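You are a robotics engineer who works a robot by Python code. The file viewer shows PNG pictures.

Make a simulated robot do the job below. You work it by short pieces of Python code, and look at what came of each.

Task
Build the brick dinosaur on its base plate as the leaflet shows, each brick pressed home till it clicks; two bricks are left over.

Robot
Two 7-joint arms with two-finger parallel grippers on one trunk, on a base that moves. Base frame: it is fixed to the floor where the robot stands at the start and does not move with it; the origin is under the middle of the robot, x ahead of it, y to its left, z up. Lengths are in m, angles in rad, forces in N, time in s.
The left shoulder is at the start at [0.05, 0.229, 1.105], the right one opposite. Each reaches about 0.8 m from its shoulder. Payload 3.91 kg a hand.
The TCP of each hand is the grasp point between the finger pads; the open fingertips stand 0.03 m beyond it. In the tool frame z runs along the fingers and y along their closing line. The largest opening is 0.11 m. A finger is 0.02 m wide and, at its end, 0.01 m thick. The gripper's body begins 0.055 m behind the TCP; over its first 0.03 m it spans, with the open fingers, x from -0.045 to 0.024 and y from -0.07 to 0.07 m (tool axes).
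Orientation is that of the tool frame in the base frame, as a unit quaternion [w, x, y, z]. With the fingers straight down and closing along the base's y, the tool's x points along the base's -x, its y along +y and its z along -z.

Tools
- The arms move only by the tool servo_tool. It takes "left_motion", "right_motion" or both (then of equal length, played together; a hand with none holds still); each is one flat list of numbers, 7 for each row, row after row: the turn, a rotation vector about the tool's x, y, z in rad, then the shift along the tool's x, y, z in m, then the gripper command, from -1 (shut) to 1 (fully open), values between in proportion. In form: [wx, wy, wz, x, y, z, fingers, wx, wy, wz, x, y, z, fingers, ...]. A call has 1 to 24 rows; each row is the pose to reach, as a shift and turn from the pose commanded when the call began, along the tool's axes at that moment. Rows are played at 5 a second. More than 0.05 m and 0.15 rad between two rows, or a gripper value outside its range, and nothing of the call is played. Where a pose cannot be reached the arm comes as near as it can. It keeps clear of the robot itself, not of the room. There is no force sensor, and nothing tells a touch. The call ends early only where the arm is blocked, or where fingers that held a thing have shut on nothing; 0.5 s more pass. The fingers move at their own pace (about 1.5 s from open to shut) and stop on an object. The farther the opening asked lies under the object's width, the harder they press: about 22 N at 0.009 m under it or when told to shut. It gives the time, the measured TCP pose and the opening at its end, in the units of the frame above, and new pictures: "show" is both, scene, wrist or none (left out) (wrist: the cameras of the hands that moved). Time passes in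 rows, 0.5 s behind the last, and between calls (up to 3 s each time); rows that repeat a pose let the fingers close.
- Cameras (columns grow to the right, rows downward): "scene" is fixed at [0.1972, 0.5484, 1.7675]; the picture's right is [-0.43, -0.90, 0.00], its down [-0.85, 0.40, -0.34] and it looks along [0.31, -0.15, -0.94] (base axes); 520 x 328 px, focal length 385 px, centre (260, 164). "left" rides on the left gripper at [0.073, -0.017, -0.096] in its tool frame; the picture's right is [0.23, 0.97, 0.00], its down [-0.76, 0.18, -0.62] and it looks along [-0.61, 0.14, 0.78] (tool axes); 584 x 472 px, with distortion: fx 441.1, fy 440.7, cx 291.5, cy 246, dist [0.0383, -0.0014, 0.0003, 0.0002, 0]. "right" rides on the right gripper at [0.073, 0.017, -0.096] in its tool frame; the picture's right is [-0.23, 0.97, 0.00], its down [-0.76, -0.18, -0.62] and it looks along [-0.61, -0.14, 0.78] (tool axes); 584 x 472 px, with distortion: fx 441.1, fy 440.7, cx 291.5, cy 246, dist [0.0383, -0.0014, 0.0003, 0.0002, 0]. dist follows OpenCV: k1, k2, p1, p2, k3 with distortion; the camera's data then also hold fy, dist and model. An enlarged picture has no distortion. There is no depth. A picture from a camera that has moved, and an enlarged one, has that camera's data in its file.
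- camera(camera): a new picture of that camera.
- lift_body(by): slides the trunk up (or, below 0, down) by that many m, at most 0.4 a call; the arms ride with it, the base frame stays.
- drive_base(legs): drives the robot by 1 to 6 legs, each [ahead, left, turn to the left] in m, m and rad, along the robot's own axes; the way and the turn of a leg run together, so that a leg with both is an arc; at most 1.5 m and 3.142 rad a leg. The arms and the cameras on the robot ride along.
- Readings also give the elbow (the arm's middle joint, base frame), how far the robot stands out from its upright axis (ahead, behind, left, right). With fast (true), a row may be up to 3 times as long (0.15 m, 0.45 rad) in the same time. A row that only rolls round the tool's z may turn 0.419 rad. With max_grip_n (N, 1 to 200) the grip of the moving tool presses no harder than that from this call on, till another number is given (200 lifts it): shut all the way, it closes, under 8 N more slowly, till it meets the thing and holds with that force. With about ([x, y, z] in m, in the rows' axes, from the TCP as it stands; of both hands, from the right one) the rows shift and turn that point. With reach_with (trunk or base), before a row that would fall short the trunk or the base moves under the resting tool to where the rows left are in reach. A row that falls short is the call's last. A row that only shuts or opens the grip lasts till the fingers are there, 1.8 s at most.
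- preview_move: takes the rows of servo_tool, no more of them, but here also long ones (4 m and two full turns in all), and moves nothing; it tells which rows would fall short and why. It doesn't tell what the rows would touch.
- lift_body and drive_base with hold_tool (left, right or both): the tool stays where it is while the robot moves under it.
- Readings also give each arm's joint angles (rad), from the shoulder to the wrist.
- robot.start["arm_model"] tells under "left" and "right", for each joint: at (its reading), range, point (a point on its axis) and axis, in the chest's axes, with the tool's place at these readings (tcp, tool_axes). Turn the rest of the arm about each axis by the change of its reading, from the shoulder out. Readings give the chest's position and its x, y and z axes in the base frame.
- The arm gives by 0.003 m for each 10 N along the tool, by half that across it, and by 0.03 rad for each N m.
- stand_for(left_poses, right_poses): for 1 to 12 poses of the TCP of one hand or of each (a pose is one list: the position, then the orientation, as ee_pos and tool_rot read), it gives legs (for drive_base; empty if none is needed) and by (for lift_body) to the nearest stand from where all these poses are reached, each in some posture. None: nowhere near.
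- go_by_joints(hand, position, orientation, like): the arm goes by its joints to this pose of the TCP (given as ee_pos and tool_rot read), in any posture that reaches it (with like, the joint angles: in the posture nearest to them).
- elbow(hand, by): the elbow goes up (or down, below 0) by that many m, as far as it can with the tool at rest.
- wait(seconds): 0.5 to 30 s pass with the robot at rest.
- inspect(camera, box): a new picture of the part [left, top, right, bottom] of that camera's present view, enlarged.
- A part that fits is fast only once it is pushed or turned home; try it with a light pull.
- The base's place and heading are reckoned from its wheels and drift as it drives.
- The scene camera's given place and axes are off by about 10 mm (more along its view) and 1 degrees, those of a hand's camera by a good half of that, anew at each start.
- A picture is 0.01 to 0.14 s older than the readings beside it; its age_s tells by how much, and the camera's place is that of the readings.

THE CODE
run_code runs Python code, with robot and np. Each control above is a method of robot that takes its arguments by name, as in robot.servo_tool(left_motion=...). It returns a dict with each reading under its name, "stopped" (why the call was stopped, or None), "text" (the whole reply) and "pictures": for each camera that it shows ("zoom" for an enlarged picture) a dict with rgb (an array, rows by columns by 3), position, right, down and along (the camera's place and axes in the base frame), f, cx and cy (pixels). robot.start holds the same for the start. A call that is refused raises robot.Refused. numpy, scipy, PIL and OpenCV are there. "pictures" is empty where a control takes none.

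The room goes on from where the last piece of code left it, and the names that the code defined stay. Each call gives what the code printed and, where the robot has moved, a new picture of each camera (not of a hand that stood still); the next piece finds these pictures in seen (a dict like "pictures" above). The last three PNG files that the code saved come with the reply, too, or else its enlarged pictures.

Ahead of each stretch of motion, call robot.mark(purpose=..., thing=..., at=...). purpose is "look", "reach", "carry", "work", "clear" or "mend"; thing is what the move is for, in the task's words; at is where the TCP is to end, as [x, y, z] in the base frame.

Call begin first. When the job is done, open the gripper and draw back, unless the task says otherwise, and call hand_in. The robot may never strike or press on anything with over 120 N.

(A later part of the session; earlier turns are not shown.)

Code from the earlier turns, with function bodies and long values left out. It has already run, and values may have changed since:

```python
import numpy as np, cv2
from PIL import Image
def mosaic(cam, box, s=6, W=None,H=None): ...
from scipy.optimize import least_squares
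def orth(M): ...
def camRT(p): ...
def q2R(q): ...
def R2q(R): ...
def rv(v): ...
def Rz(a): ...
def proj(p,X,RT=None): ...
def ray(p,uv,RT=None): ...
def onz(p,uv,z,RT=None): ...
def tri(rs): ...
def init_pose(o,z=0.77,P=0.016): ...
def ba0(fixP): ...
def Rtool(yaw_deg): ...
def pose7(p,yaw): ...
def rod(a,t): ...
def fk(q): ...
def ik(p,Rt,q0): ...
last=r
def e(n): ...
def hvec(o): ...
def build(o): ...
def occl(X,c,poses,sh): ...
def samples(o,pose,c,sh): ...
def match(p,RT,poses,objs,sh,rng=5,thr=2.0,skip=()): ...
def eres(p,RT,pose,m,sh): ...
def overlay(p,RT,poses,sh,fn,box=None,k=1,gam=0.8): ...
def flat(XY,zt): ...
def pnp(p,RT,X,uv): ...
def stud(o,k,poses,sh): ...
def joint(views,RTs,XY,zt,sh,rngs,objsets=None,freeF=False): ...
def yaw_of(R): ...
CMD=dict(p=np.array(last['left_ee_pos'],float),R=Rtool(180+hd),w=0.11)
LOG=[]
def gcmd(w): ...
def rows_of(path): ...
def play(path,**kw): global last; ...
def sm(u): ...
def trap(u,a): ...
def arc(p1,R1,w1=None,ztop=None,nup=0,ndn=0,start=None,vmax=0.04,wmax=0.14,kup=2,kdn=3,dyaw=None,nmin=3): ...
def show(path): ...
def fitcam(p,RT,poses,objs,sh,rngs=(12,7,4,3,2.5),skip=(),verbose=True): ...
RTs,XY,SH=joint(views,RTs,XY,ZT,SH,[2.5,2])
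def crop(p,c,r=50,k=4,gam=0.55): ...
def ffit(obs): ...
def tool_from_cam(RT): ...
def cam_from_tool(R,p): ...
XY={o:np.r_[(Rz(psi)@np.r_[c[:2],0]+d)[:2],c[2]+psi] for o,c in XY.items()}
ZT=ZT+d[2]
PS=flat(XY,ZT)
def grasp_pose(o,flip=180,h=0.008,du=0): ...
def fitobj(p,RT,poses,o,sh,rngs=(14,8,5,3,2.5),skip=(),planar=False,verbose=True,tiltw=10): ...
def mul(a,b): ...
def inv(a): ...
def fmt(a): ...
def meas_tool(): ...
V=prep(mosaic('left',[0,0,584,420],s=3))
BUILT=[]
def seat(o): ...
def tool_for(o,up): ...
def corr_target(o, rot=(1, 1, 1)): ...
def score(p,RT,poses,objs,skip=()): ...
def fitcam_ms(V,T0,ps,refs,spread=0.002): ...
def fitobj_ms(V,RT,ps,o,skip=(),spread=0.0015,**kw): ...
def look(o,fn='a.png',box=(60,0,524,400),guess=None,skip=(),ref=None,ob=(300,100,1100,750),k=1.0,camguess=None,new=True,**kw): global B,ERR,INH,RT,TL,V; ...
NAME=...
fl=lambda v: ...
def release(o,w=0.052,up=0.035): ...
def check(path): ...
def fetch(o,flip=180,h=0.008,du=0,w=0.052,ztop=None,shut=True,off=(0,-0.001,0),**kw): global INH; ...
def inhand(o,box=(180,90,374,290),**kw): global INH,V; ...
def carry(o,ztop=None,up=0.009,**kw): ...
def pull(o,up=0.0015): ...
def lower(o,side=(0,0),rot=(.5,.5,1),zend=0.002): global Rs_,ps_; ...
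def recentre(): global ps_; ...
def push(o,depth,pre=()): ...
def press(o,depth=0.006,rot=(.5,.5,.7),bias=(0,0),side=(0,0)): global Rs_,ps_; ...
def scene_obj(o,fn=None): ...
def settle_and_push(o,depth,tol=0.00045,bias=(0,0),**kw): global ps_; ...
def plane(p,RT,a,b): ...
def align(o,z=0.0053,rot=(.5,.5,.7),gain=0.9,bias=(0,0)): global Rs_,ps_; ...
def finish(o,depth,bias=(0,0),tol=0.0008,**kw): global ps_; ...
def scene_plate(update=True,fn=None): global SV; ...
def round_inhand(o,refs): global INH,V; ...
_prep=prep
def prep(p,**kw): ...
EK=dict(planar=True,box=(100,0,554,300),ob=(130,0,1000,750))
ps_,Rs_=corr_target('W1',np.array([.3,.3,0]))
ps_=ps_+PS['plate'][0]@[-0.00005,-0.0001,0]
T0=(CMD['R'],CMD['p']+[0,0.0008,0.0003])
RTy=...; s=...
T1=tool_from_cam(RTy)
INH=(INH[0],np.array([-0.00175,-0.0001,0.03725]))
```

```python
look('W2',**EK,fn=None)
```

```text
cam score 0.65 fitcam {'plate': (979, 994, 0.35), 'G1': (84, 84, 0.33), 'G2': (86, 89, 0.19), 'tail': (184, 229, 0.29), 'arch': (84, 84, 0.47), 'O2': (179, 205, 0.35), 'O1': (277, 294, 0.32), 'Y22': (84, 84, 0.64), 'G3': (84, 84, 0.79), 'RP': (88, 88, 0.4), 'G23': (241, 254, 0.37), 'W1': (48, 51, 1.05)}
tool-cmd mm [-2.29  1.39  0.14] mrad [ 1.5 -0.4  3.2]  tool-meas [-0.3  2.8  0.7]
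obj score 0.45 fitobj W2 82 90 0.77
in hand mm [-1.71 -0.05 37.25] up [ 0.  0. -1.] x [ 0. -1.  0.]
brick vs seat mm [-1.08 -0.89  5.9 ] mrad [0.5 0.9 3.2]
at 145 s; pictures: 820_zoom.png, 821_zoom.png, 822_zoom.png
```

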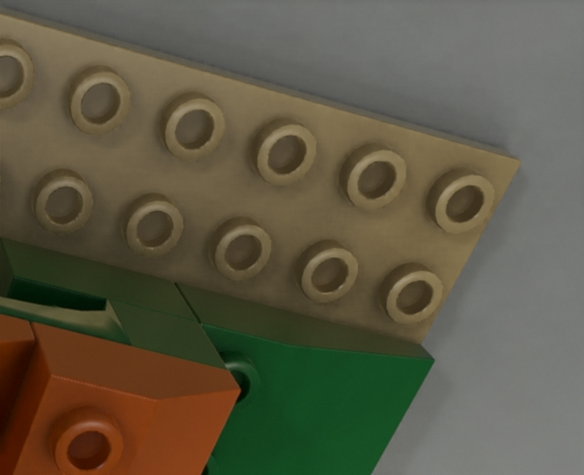

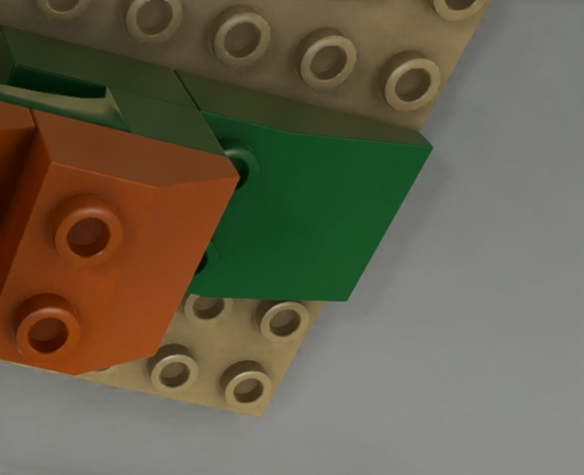

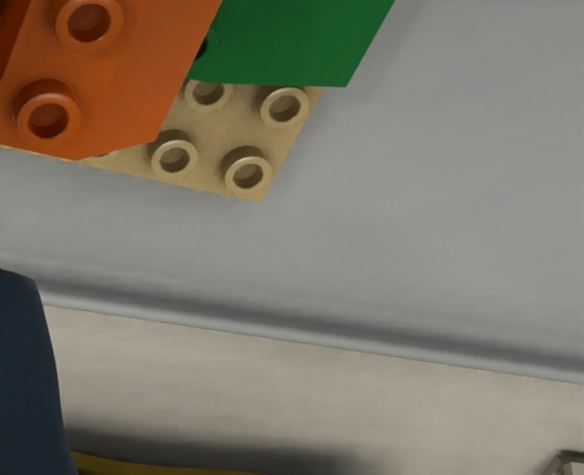

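```python
r=align('W2',z=0.005,rot=(0,0,0),gain=0.75); look('W2',**EK)
```

```text
t 146.0 stopped None cmd [0.6437 0.2091 0.9155] meas-cmd mm [-1.4 -0.4 -1.1] rot mrad [ 0. -0.  0.] w 0.0145 q [-0.794, 2.34, 0.428, 1.717, 2.08, -1.04, 1.127] chest [0.0956, 0.0304, 1.1052]
cam score 0.66 fitcam {'plate': (969, 988, 0.35), 'G1': (84, 84, 0.38), 'G2': (86, 89, 0.18), 'tail': (184, 225, 0.27), 'arch': (84, 84, 0.45), 'O2': (170, 200, 0.36), 'O1': (283, 294, 0.31), 'Y22': (84, 84, 0.69), 'G3': (84, 84, 0.84), 'RP': (88, 88, 0.5), 'G23': (238, 250, 0.33), 'W1': (52, 55, 0.68)}
tool-cmd mm [-1.57  1.34  0.01] mrad [ 1.9 -0.5  3.5]  tool-meas [-0.2  1.8  1.1]
obj score 0.46 fitobj W2 83 90 0.77
in hand mm [-1.74 -0.03 37.25] up [ 0.  0. -1.] x [ 0. -1.  0.]
brick vs seat mm [-0.02  0.48  4.86] mrad [0.7 1.2 3.5]
at 146 s; pictures: scene, a.png
```

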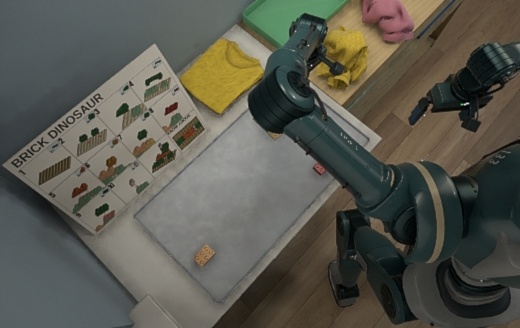

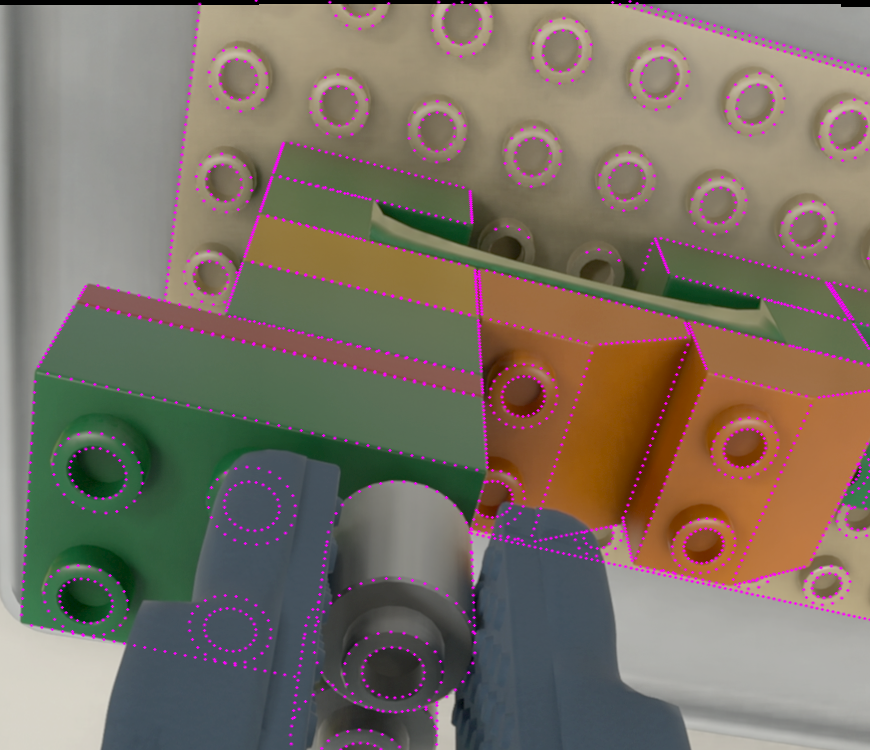

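```python
ps_=ps_+PS['plate'][0]@[0,-0.0005,0]; ps_[2]=CMD['p'][2]-ERR[1][2]
r=push('W2',0.004,pre=(0.0046,0.003,0.0008)); look('W2',**EK)
```

```text
t 147.2 stopped None cmd [0.6432 0.2089 0.9066] meas-cmd mm [-0.1 -1.6  6.2] rot mrad [ 5. -4.  0.] w 0.0145 q [-0.801, 2.347, 0.428, 1.716, 2.077, -1.033, 1.133] chest [0.0939, 0.0315, 1.1062]
cam score 0.67 fitcam {'plate': (976, 992, 0.32), 'G1': (84, 84, 0.37), 'G2': (86, 89, 0.16), 'tail': (185, 225, 0.28), 'arch': (82, 84, 0.53), 'O2': (160, 192, 0.33), 'O1': (284, 294, 0.32), 'Y22': (84, 84, 0.64), 'G3': (84, 84, 0.74), 'RP': (88, 88, 0.32), 'G23': (235, 246, 0.32), 'W1': (55, 57, 0.34)}
tool-cmd mm [-1.5   0.3   7.83] mrad [ 4.5 -4.9  2.5]  tool-meas [-1.4  1.9  1.7]
obj score 0.39 fitobj W2 85 90 1.03
in hand mm [-1.7  -0.03 37.25] up [ 0.  0. -1.] x [ 0. -1.  0.]
brick vs seat mm [ 0.95 -0.15  3.83] mrad [5.7 2.3 2.5]
at 147 s; pictures: scene, a.png
```

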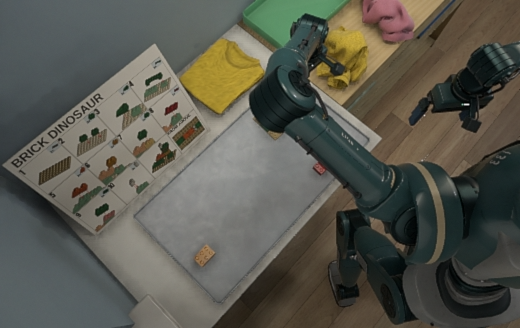

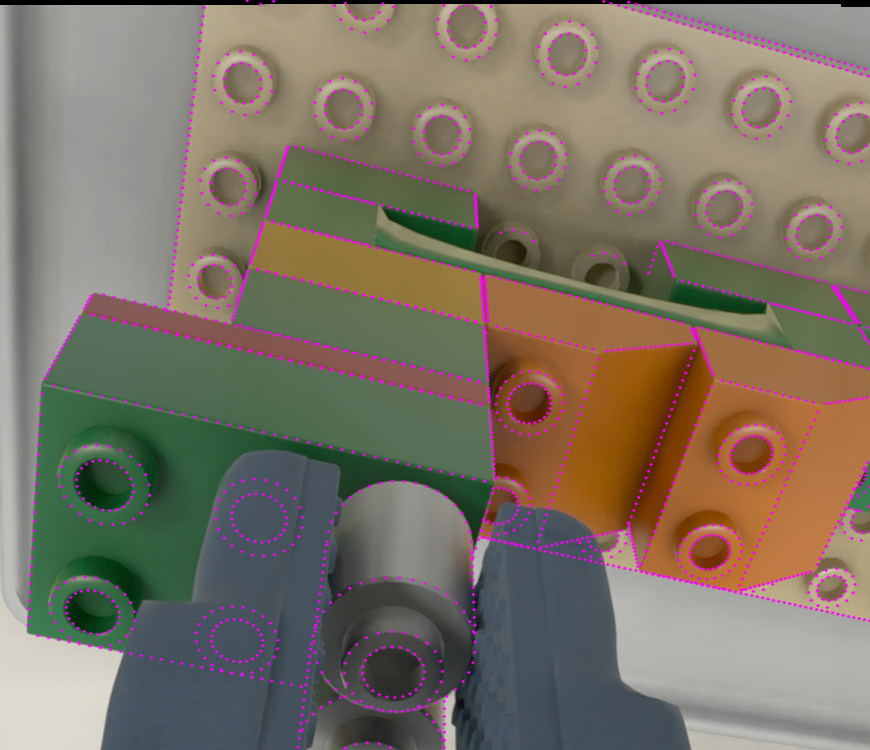

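```python
robot.mark(purpose='mend',thing=NAME['W2']+', centre it on the stud',at=fl(ps_+[0,0,.0035]))
ps_=ps_+PS['plate'][0]@[-0.0009,0.0002,0]
r=play([(ps_+[0,0,0.0],Rs_,0.0),(ps_+[0,0,0.0025],Rs_,0.0),(ps_+[0,0,0.0035],Rs_,0.0)]); look('W2',**EK)
```

```text
t 148.2 stopped None cmd [0.6431 0.2099 0.9141] meas-cmd mm [-1.   0.6 -0.4] rot mrad [-0.  4.  2.] w 0.0145 q [-0.794, 2.339, 0.426, 1.719, 2.077, -1.038, 1.127] chest [0.0948, 0.0313, 1.1057]
cam score 0.67 fitcam {'plate': (975, 989, 0.37), 'G1': (84, 84, 0.39), 'G2': (86, 89, 0.18), 'tail': (185, 225, 0.24), 'arch': (84, 84, 0.46), 'O2': (167, 194, 0.36), 'O1': (280, 294, 0.32), 'Y22': (84, 84, 0.66), 'G3': (84, 84, 0.82), 'RP': (88, 88, 0.43), 'G23': (233, 246, 0.29), 'W1': (43, 44, 0.71)}
tool-cmd mm [-1.34  0.37 -0.38] mrad [ 1.9 -0.9  2.7]  tool-meas [-0.3 -0.3  0.1]
obj score 0.39 fitobj W2 83 90 0.86
in hand mm [-1.7  -0.03 37.25] up [ 0.  0. -1.] x [ 0. -1.  0.]
brick vs seat mm [0.08 0.05 3.12] mrad [1.1 1.1 2.7]
at 148 s; pictures: scene, a.png
```

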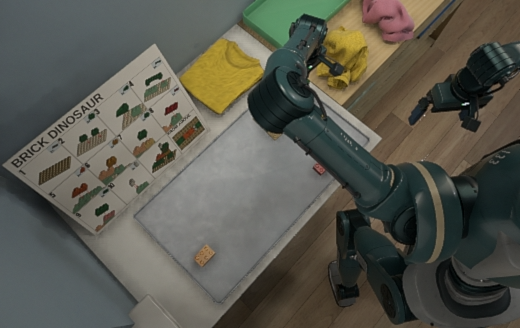

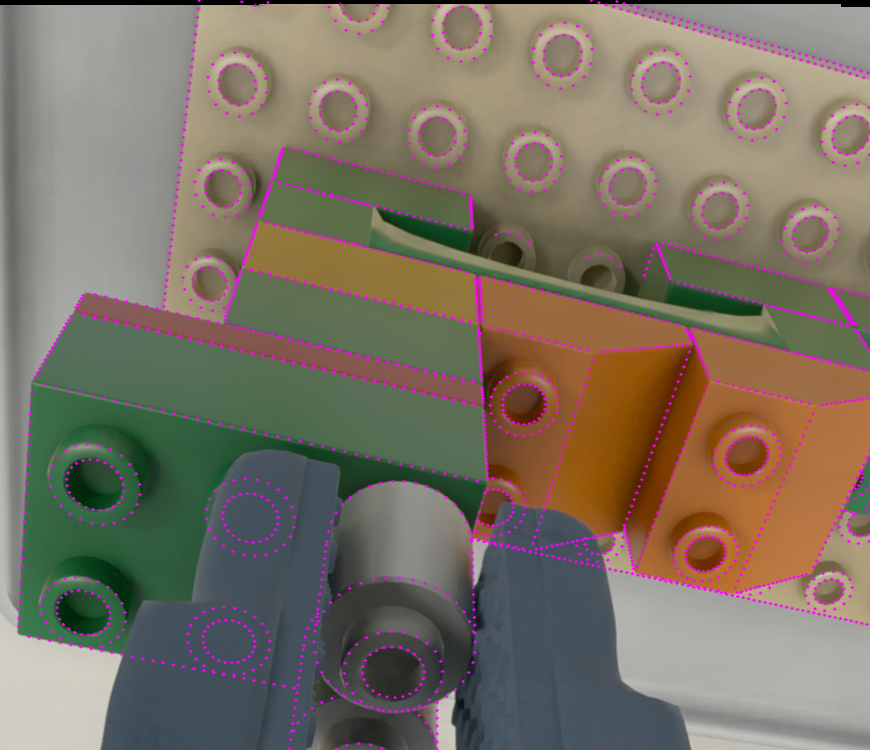

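```python
r=push('W2',0.0045); look('W2',**EK)
if abs(ERR[1][2])<0.0008: r=pull('W2',0.0015); look('W2',**EK)
```

```text
t 149.1 stopped None cmd [0.6431 0.2099 0.9061] meas-cmd mm [-0.5 -1.3  3.3] rot mrad [ 1. -2.  2.] w 0.0145 q [-0.806, 2.34, 0.424, 1.717, 2.072, -1.026, 1.131] chest [0.0936, 0.0307, 1.1067]
cam score 0.66 fitcam {'plate': (959, 975, 0.35), 'G1': (84, 84, 0.35), 'G2': (85, 89, 0.19), 'tail': (183, 225, 0.26), 'arch': (84, 84, 0.46), 'O2': (148, 183, 0.33), 'O1': (283, 294, 0.29), 'Y22': (84, 84, 0.63), 'G3': (84, 84, 0.76), 'RP': (88, 88, 0.32), 'G23': (224, 239, 0.29), 'W1': (47, 48, 0.56)}
tool-cmd mm [-1.37  0.34  4.13] mrad [ 1.6 -2.6  1.6]  tool-meas [-0.9  1.6  0.9]
obj score 0.37 fitobj W2 82 90 0.96
in hand mm [-1.71 -0.03 37.25] up [ 0.  0. -1.] x [ 0. -1.  0.]
brick vs seat mm [ 0.13  0.09 -0.37] mrad [2.6 0.2 1.6]
t 149.9 stopped None cmd [0.6431 0.2099 0.9121] meas-cmd mm [-0.5  0.1 -1. ] rot mrad [2. 2. 2.] w 0.0145 q [-0.799, 2.339, 0.426, 1.719, 2.075, -1.033, 1.129] chest [0.0957, 0.0323, 1.1047]
cam score 0.68 fitcam {'plate': (956, 969, 0.37), 'G1': (84, 84, 0.36), 'G2': (86, 89, 0.16), 'tail': (182, 222, 0.28), 'arch': (84, 84, 0.49), 'O2': (156, 184, 0.35), 'O1': (284, 294, 0.3), 'Y22': (84, 84, 0.7), 'G3': (84, 84, 0.79), 'RP': (88, 88, 0.47), 'G23': (226, 238, 0.28), 'W1': (42, 43, 0.44)}
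tool-cmd mm [-1.48  0.07 -1.81] mrad [10.7 -5.4  2.5]  tool-meas [-1.  -0.1 -0.8]
obj score 0.40 fitobj W2 83 90 0.78
in hand mm [-1.71 -0.03 37.25] up [ 0.  0. -1.] x [ 0. -1.  0.]
brick vs seat mm [ 0.06  0.1  -0.3 ] mrad [8.2 8.  2.5]
at 150 s; pictures: scene, a.png
```

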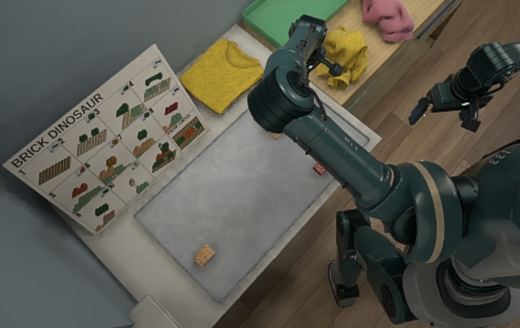

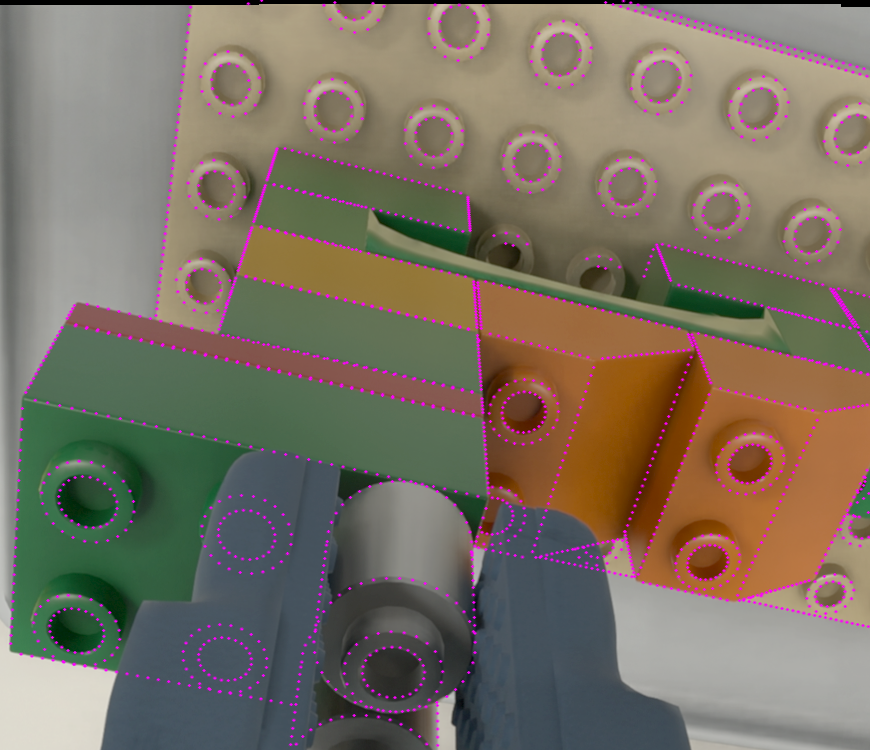

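```python
prep=_prep
pe=np.array([0.49,0.24,0.99])
path=[(ps_,Rs_,0.0),(ps_,Rs_,0.036),(ps_+[0,0,0.008],Rs_,0.036),(ps_+[0,0,0.024],Rs_,0.04)]
tail_=arc(pe,Rs_,0.11,start=(ps_+[0,0,0.024],Rs_,0.04)); n=len(tail_)
for i,(p,R,w) in enumerate(tail_):
    u=(i+1)/n; p[2]=ps_[2]+0.024+(pe[2]-ps_[2]-0.024)*(1-(1-u)**2.5); path.append((p,R,w))
show(path); check(path)
robot.mark(purpose='clear',thing='finished brick dinosaur',at=fl(pe))
r=play(path); PS['W2']=seat('W2'); BUILT.append('W2')
V=prep(mosaic('left',[60,0,460,320],s=4))
refs=['plate']+BUILT; ps={n:PS[n] for n in refs}
RT=fitcam_ms(V,(CMD['R'],CMD['p']),ps,refs)
for o in BUILT:
    R,t=ps[o]; q=dict(ps)
    for rng in (6,4,3):
        m=match(V,RT,q,[o],SH,rng=rng,thr=1.2)[o]; t1=q[o][1]
        s=least_squares(lambda x:eres(V,RT,(R,t1+[0,0,x[0]]),m,SH),[0.],loss='cauchy',f_scale=.7,x_scale=1e-3); q[o]=(R,t1+[0,0,s.x[0]])
    print(o,'height over seat mm %.2f'%((q[o][1][2]-t[2])*1000))
Image.fromarray((255*(V['rgb'][::-1,::-1]/255.)**0.75).astype(np.uint8)).save('final.png')
```

```text
[0.6431 0.2099 0.9106] -160.8 0.0
[0.6431 0.2099 0.9106] -160.8 0.036
[0.6431 0.2099 0.9186] -160.8 0.036
[0.6431 0.2099 0.9346] -160.8 0.04
[0.6363 0.2112 0.9523] -160.8 0.0543
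[0.6159 0.2152 0.9661] -160.8 0.0686
[0.5836 0.2216 0.9763] -160.8 0.0829
[0.5495 0.2283 0.9833] -160.8 0.0971
[0.5172 0.2346 0.9876] -160.8 0.11
[0.4968 0.2387 0.9896] -160.8 0.11
[0.49 0.24 0.99] -160.8 0.11
t 152.8 stopped None cmd [0.49 0.24 0.99] meas-cmd mm [-2.1 -1.7 -1.1] rot mrad [-3. -3.  2.] w 0.1098 q [-0.045, 2.066, 0.119, 2.311, 1.99, -1.285, 1.381] chest [0.0955, 0.032, 1.1054]
cam score 0.71 fitcam {'plate': (1169, 1178, 0.29), 'G1': (95, 95, 0.49), 'G2': (91, 92, 0.57), 'tail': (322, 358, 0.35), 'arch': (114, 114, 0.79), 'O2': (254, 260, 0.25), 'O1': (308, 309, 0.27), 'Y22': (113, 114, 0.5), 'G3': (151, 152, 0.62), 'RP': (134, 134, 0.67), 'G23': (234, 239, 0.44), 'W1': (58, 63, 0.43), 'W2': (126, 126, 0.76)}
G1 height over seat mm 0.16
G2 height over seat mm 0.22
tail height over seat mm -0.01
arch height over seat mm 0.19
O2 height over seat mm 0.01
O1 height over seat mm -0.02
Y22 height over seat mm -0.00
G3 height over seat mm 0.19
RP height over seat mm 0.43
G23 height over seat mm 0.04
W1 height over seat mm -0.03
W2 height over seat mm 0.07
at 153 s; pictures: scene, left, final.png
```

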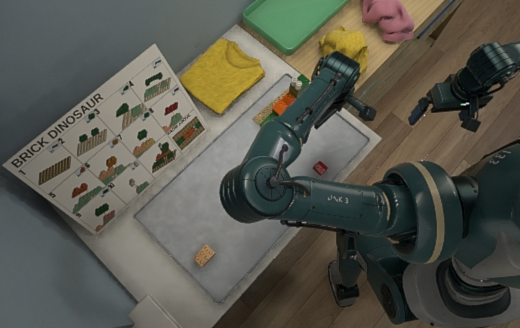

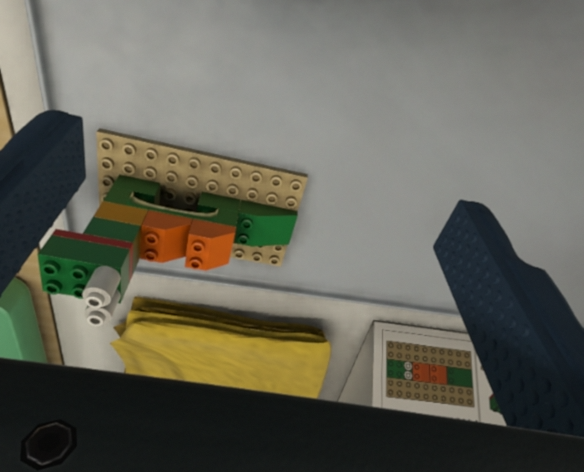

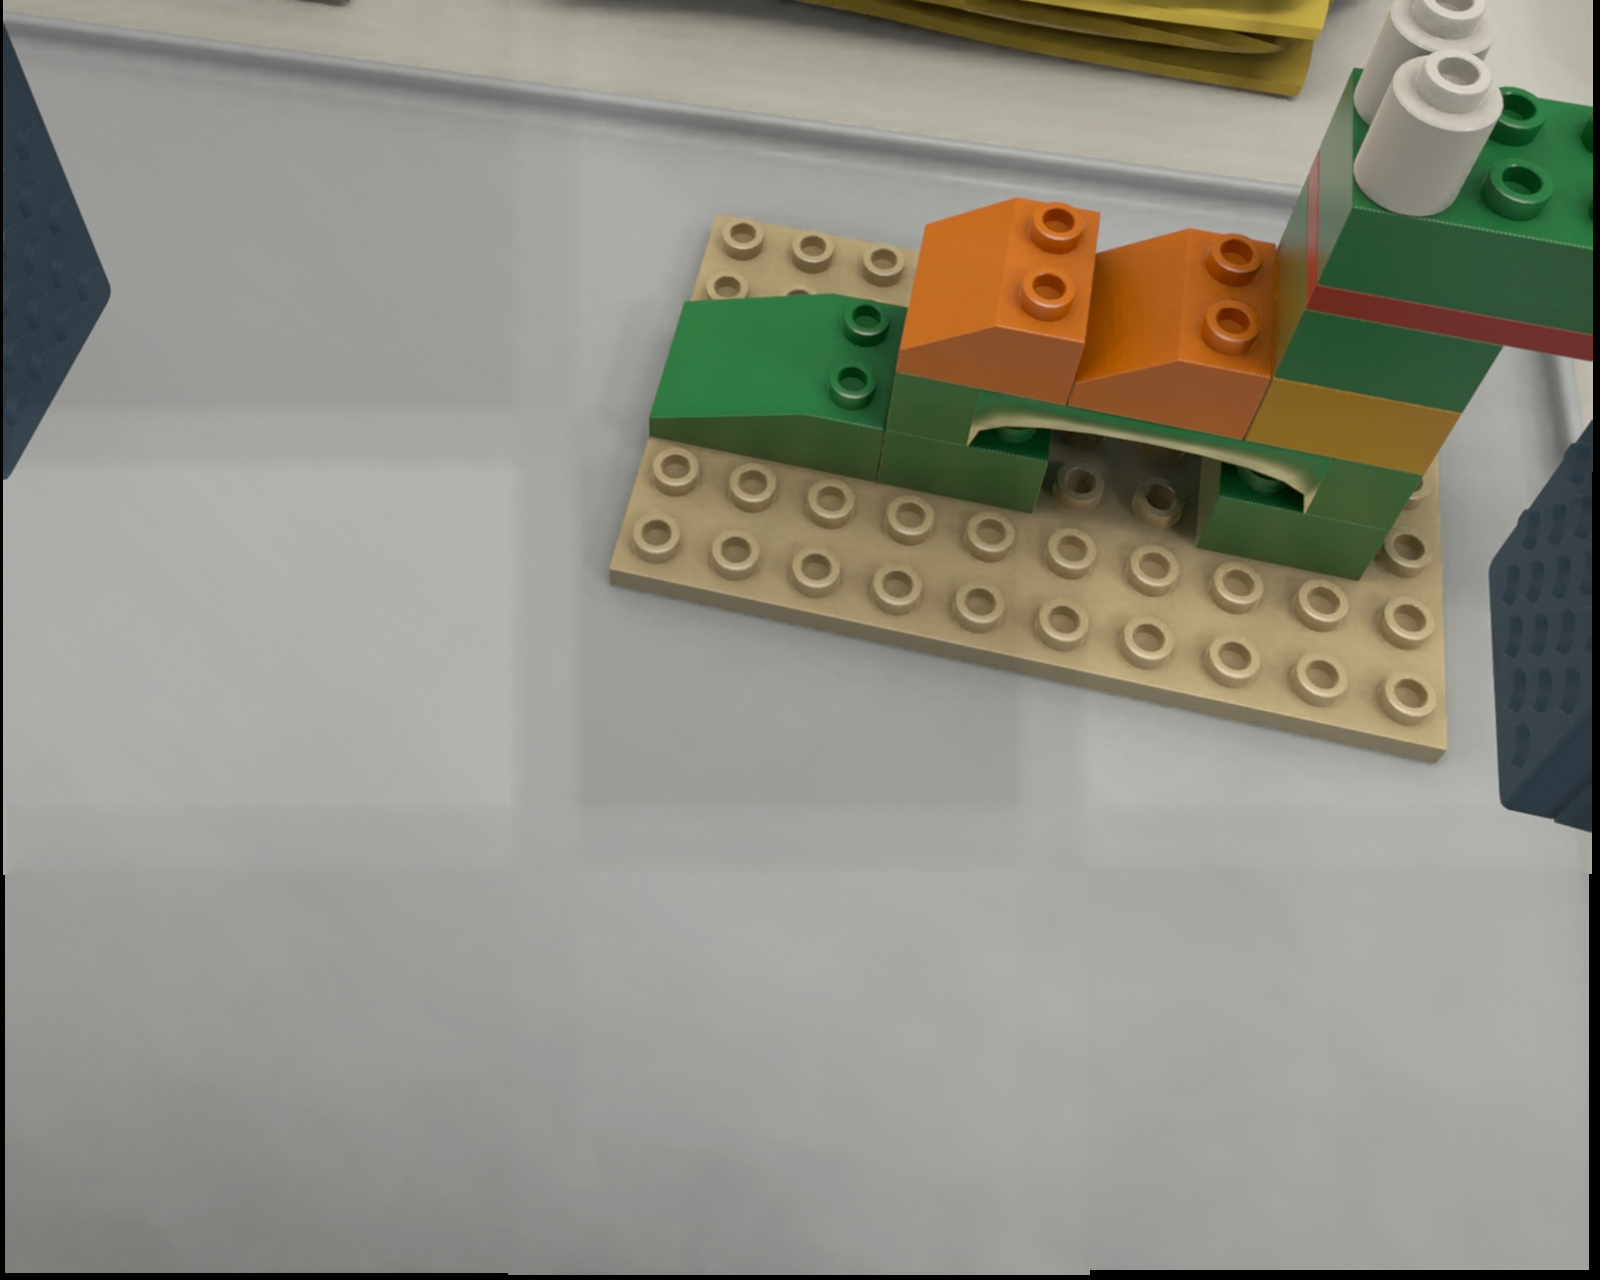

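Request:
hand_in()

```text
Handed in.
```

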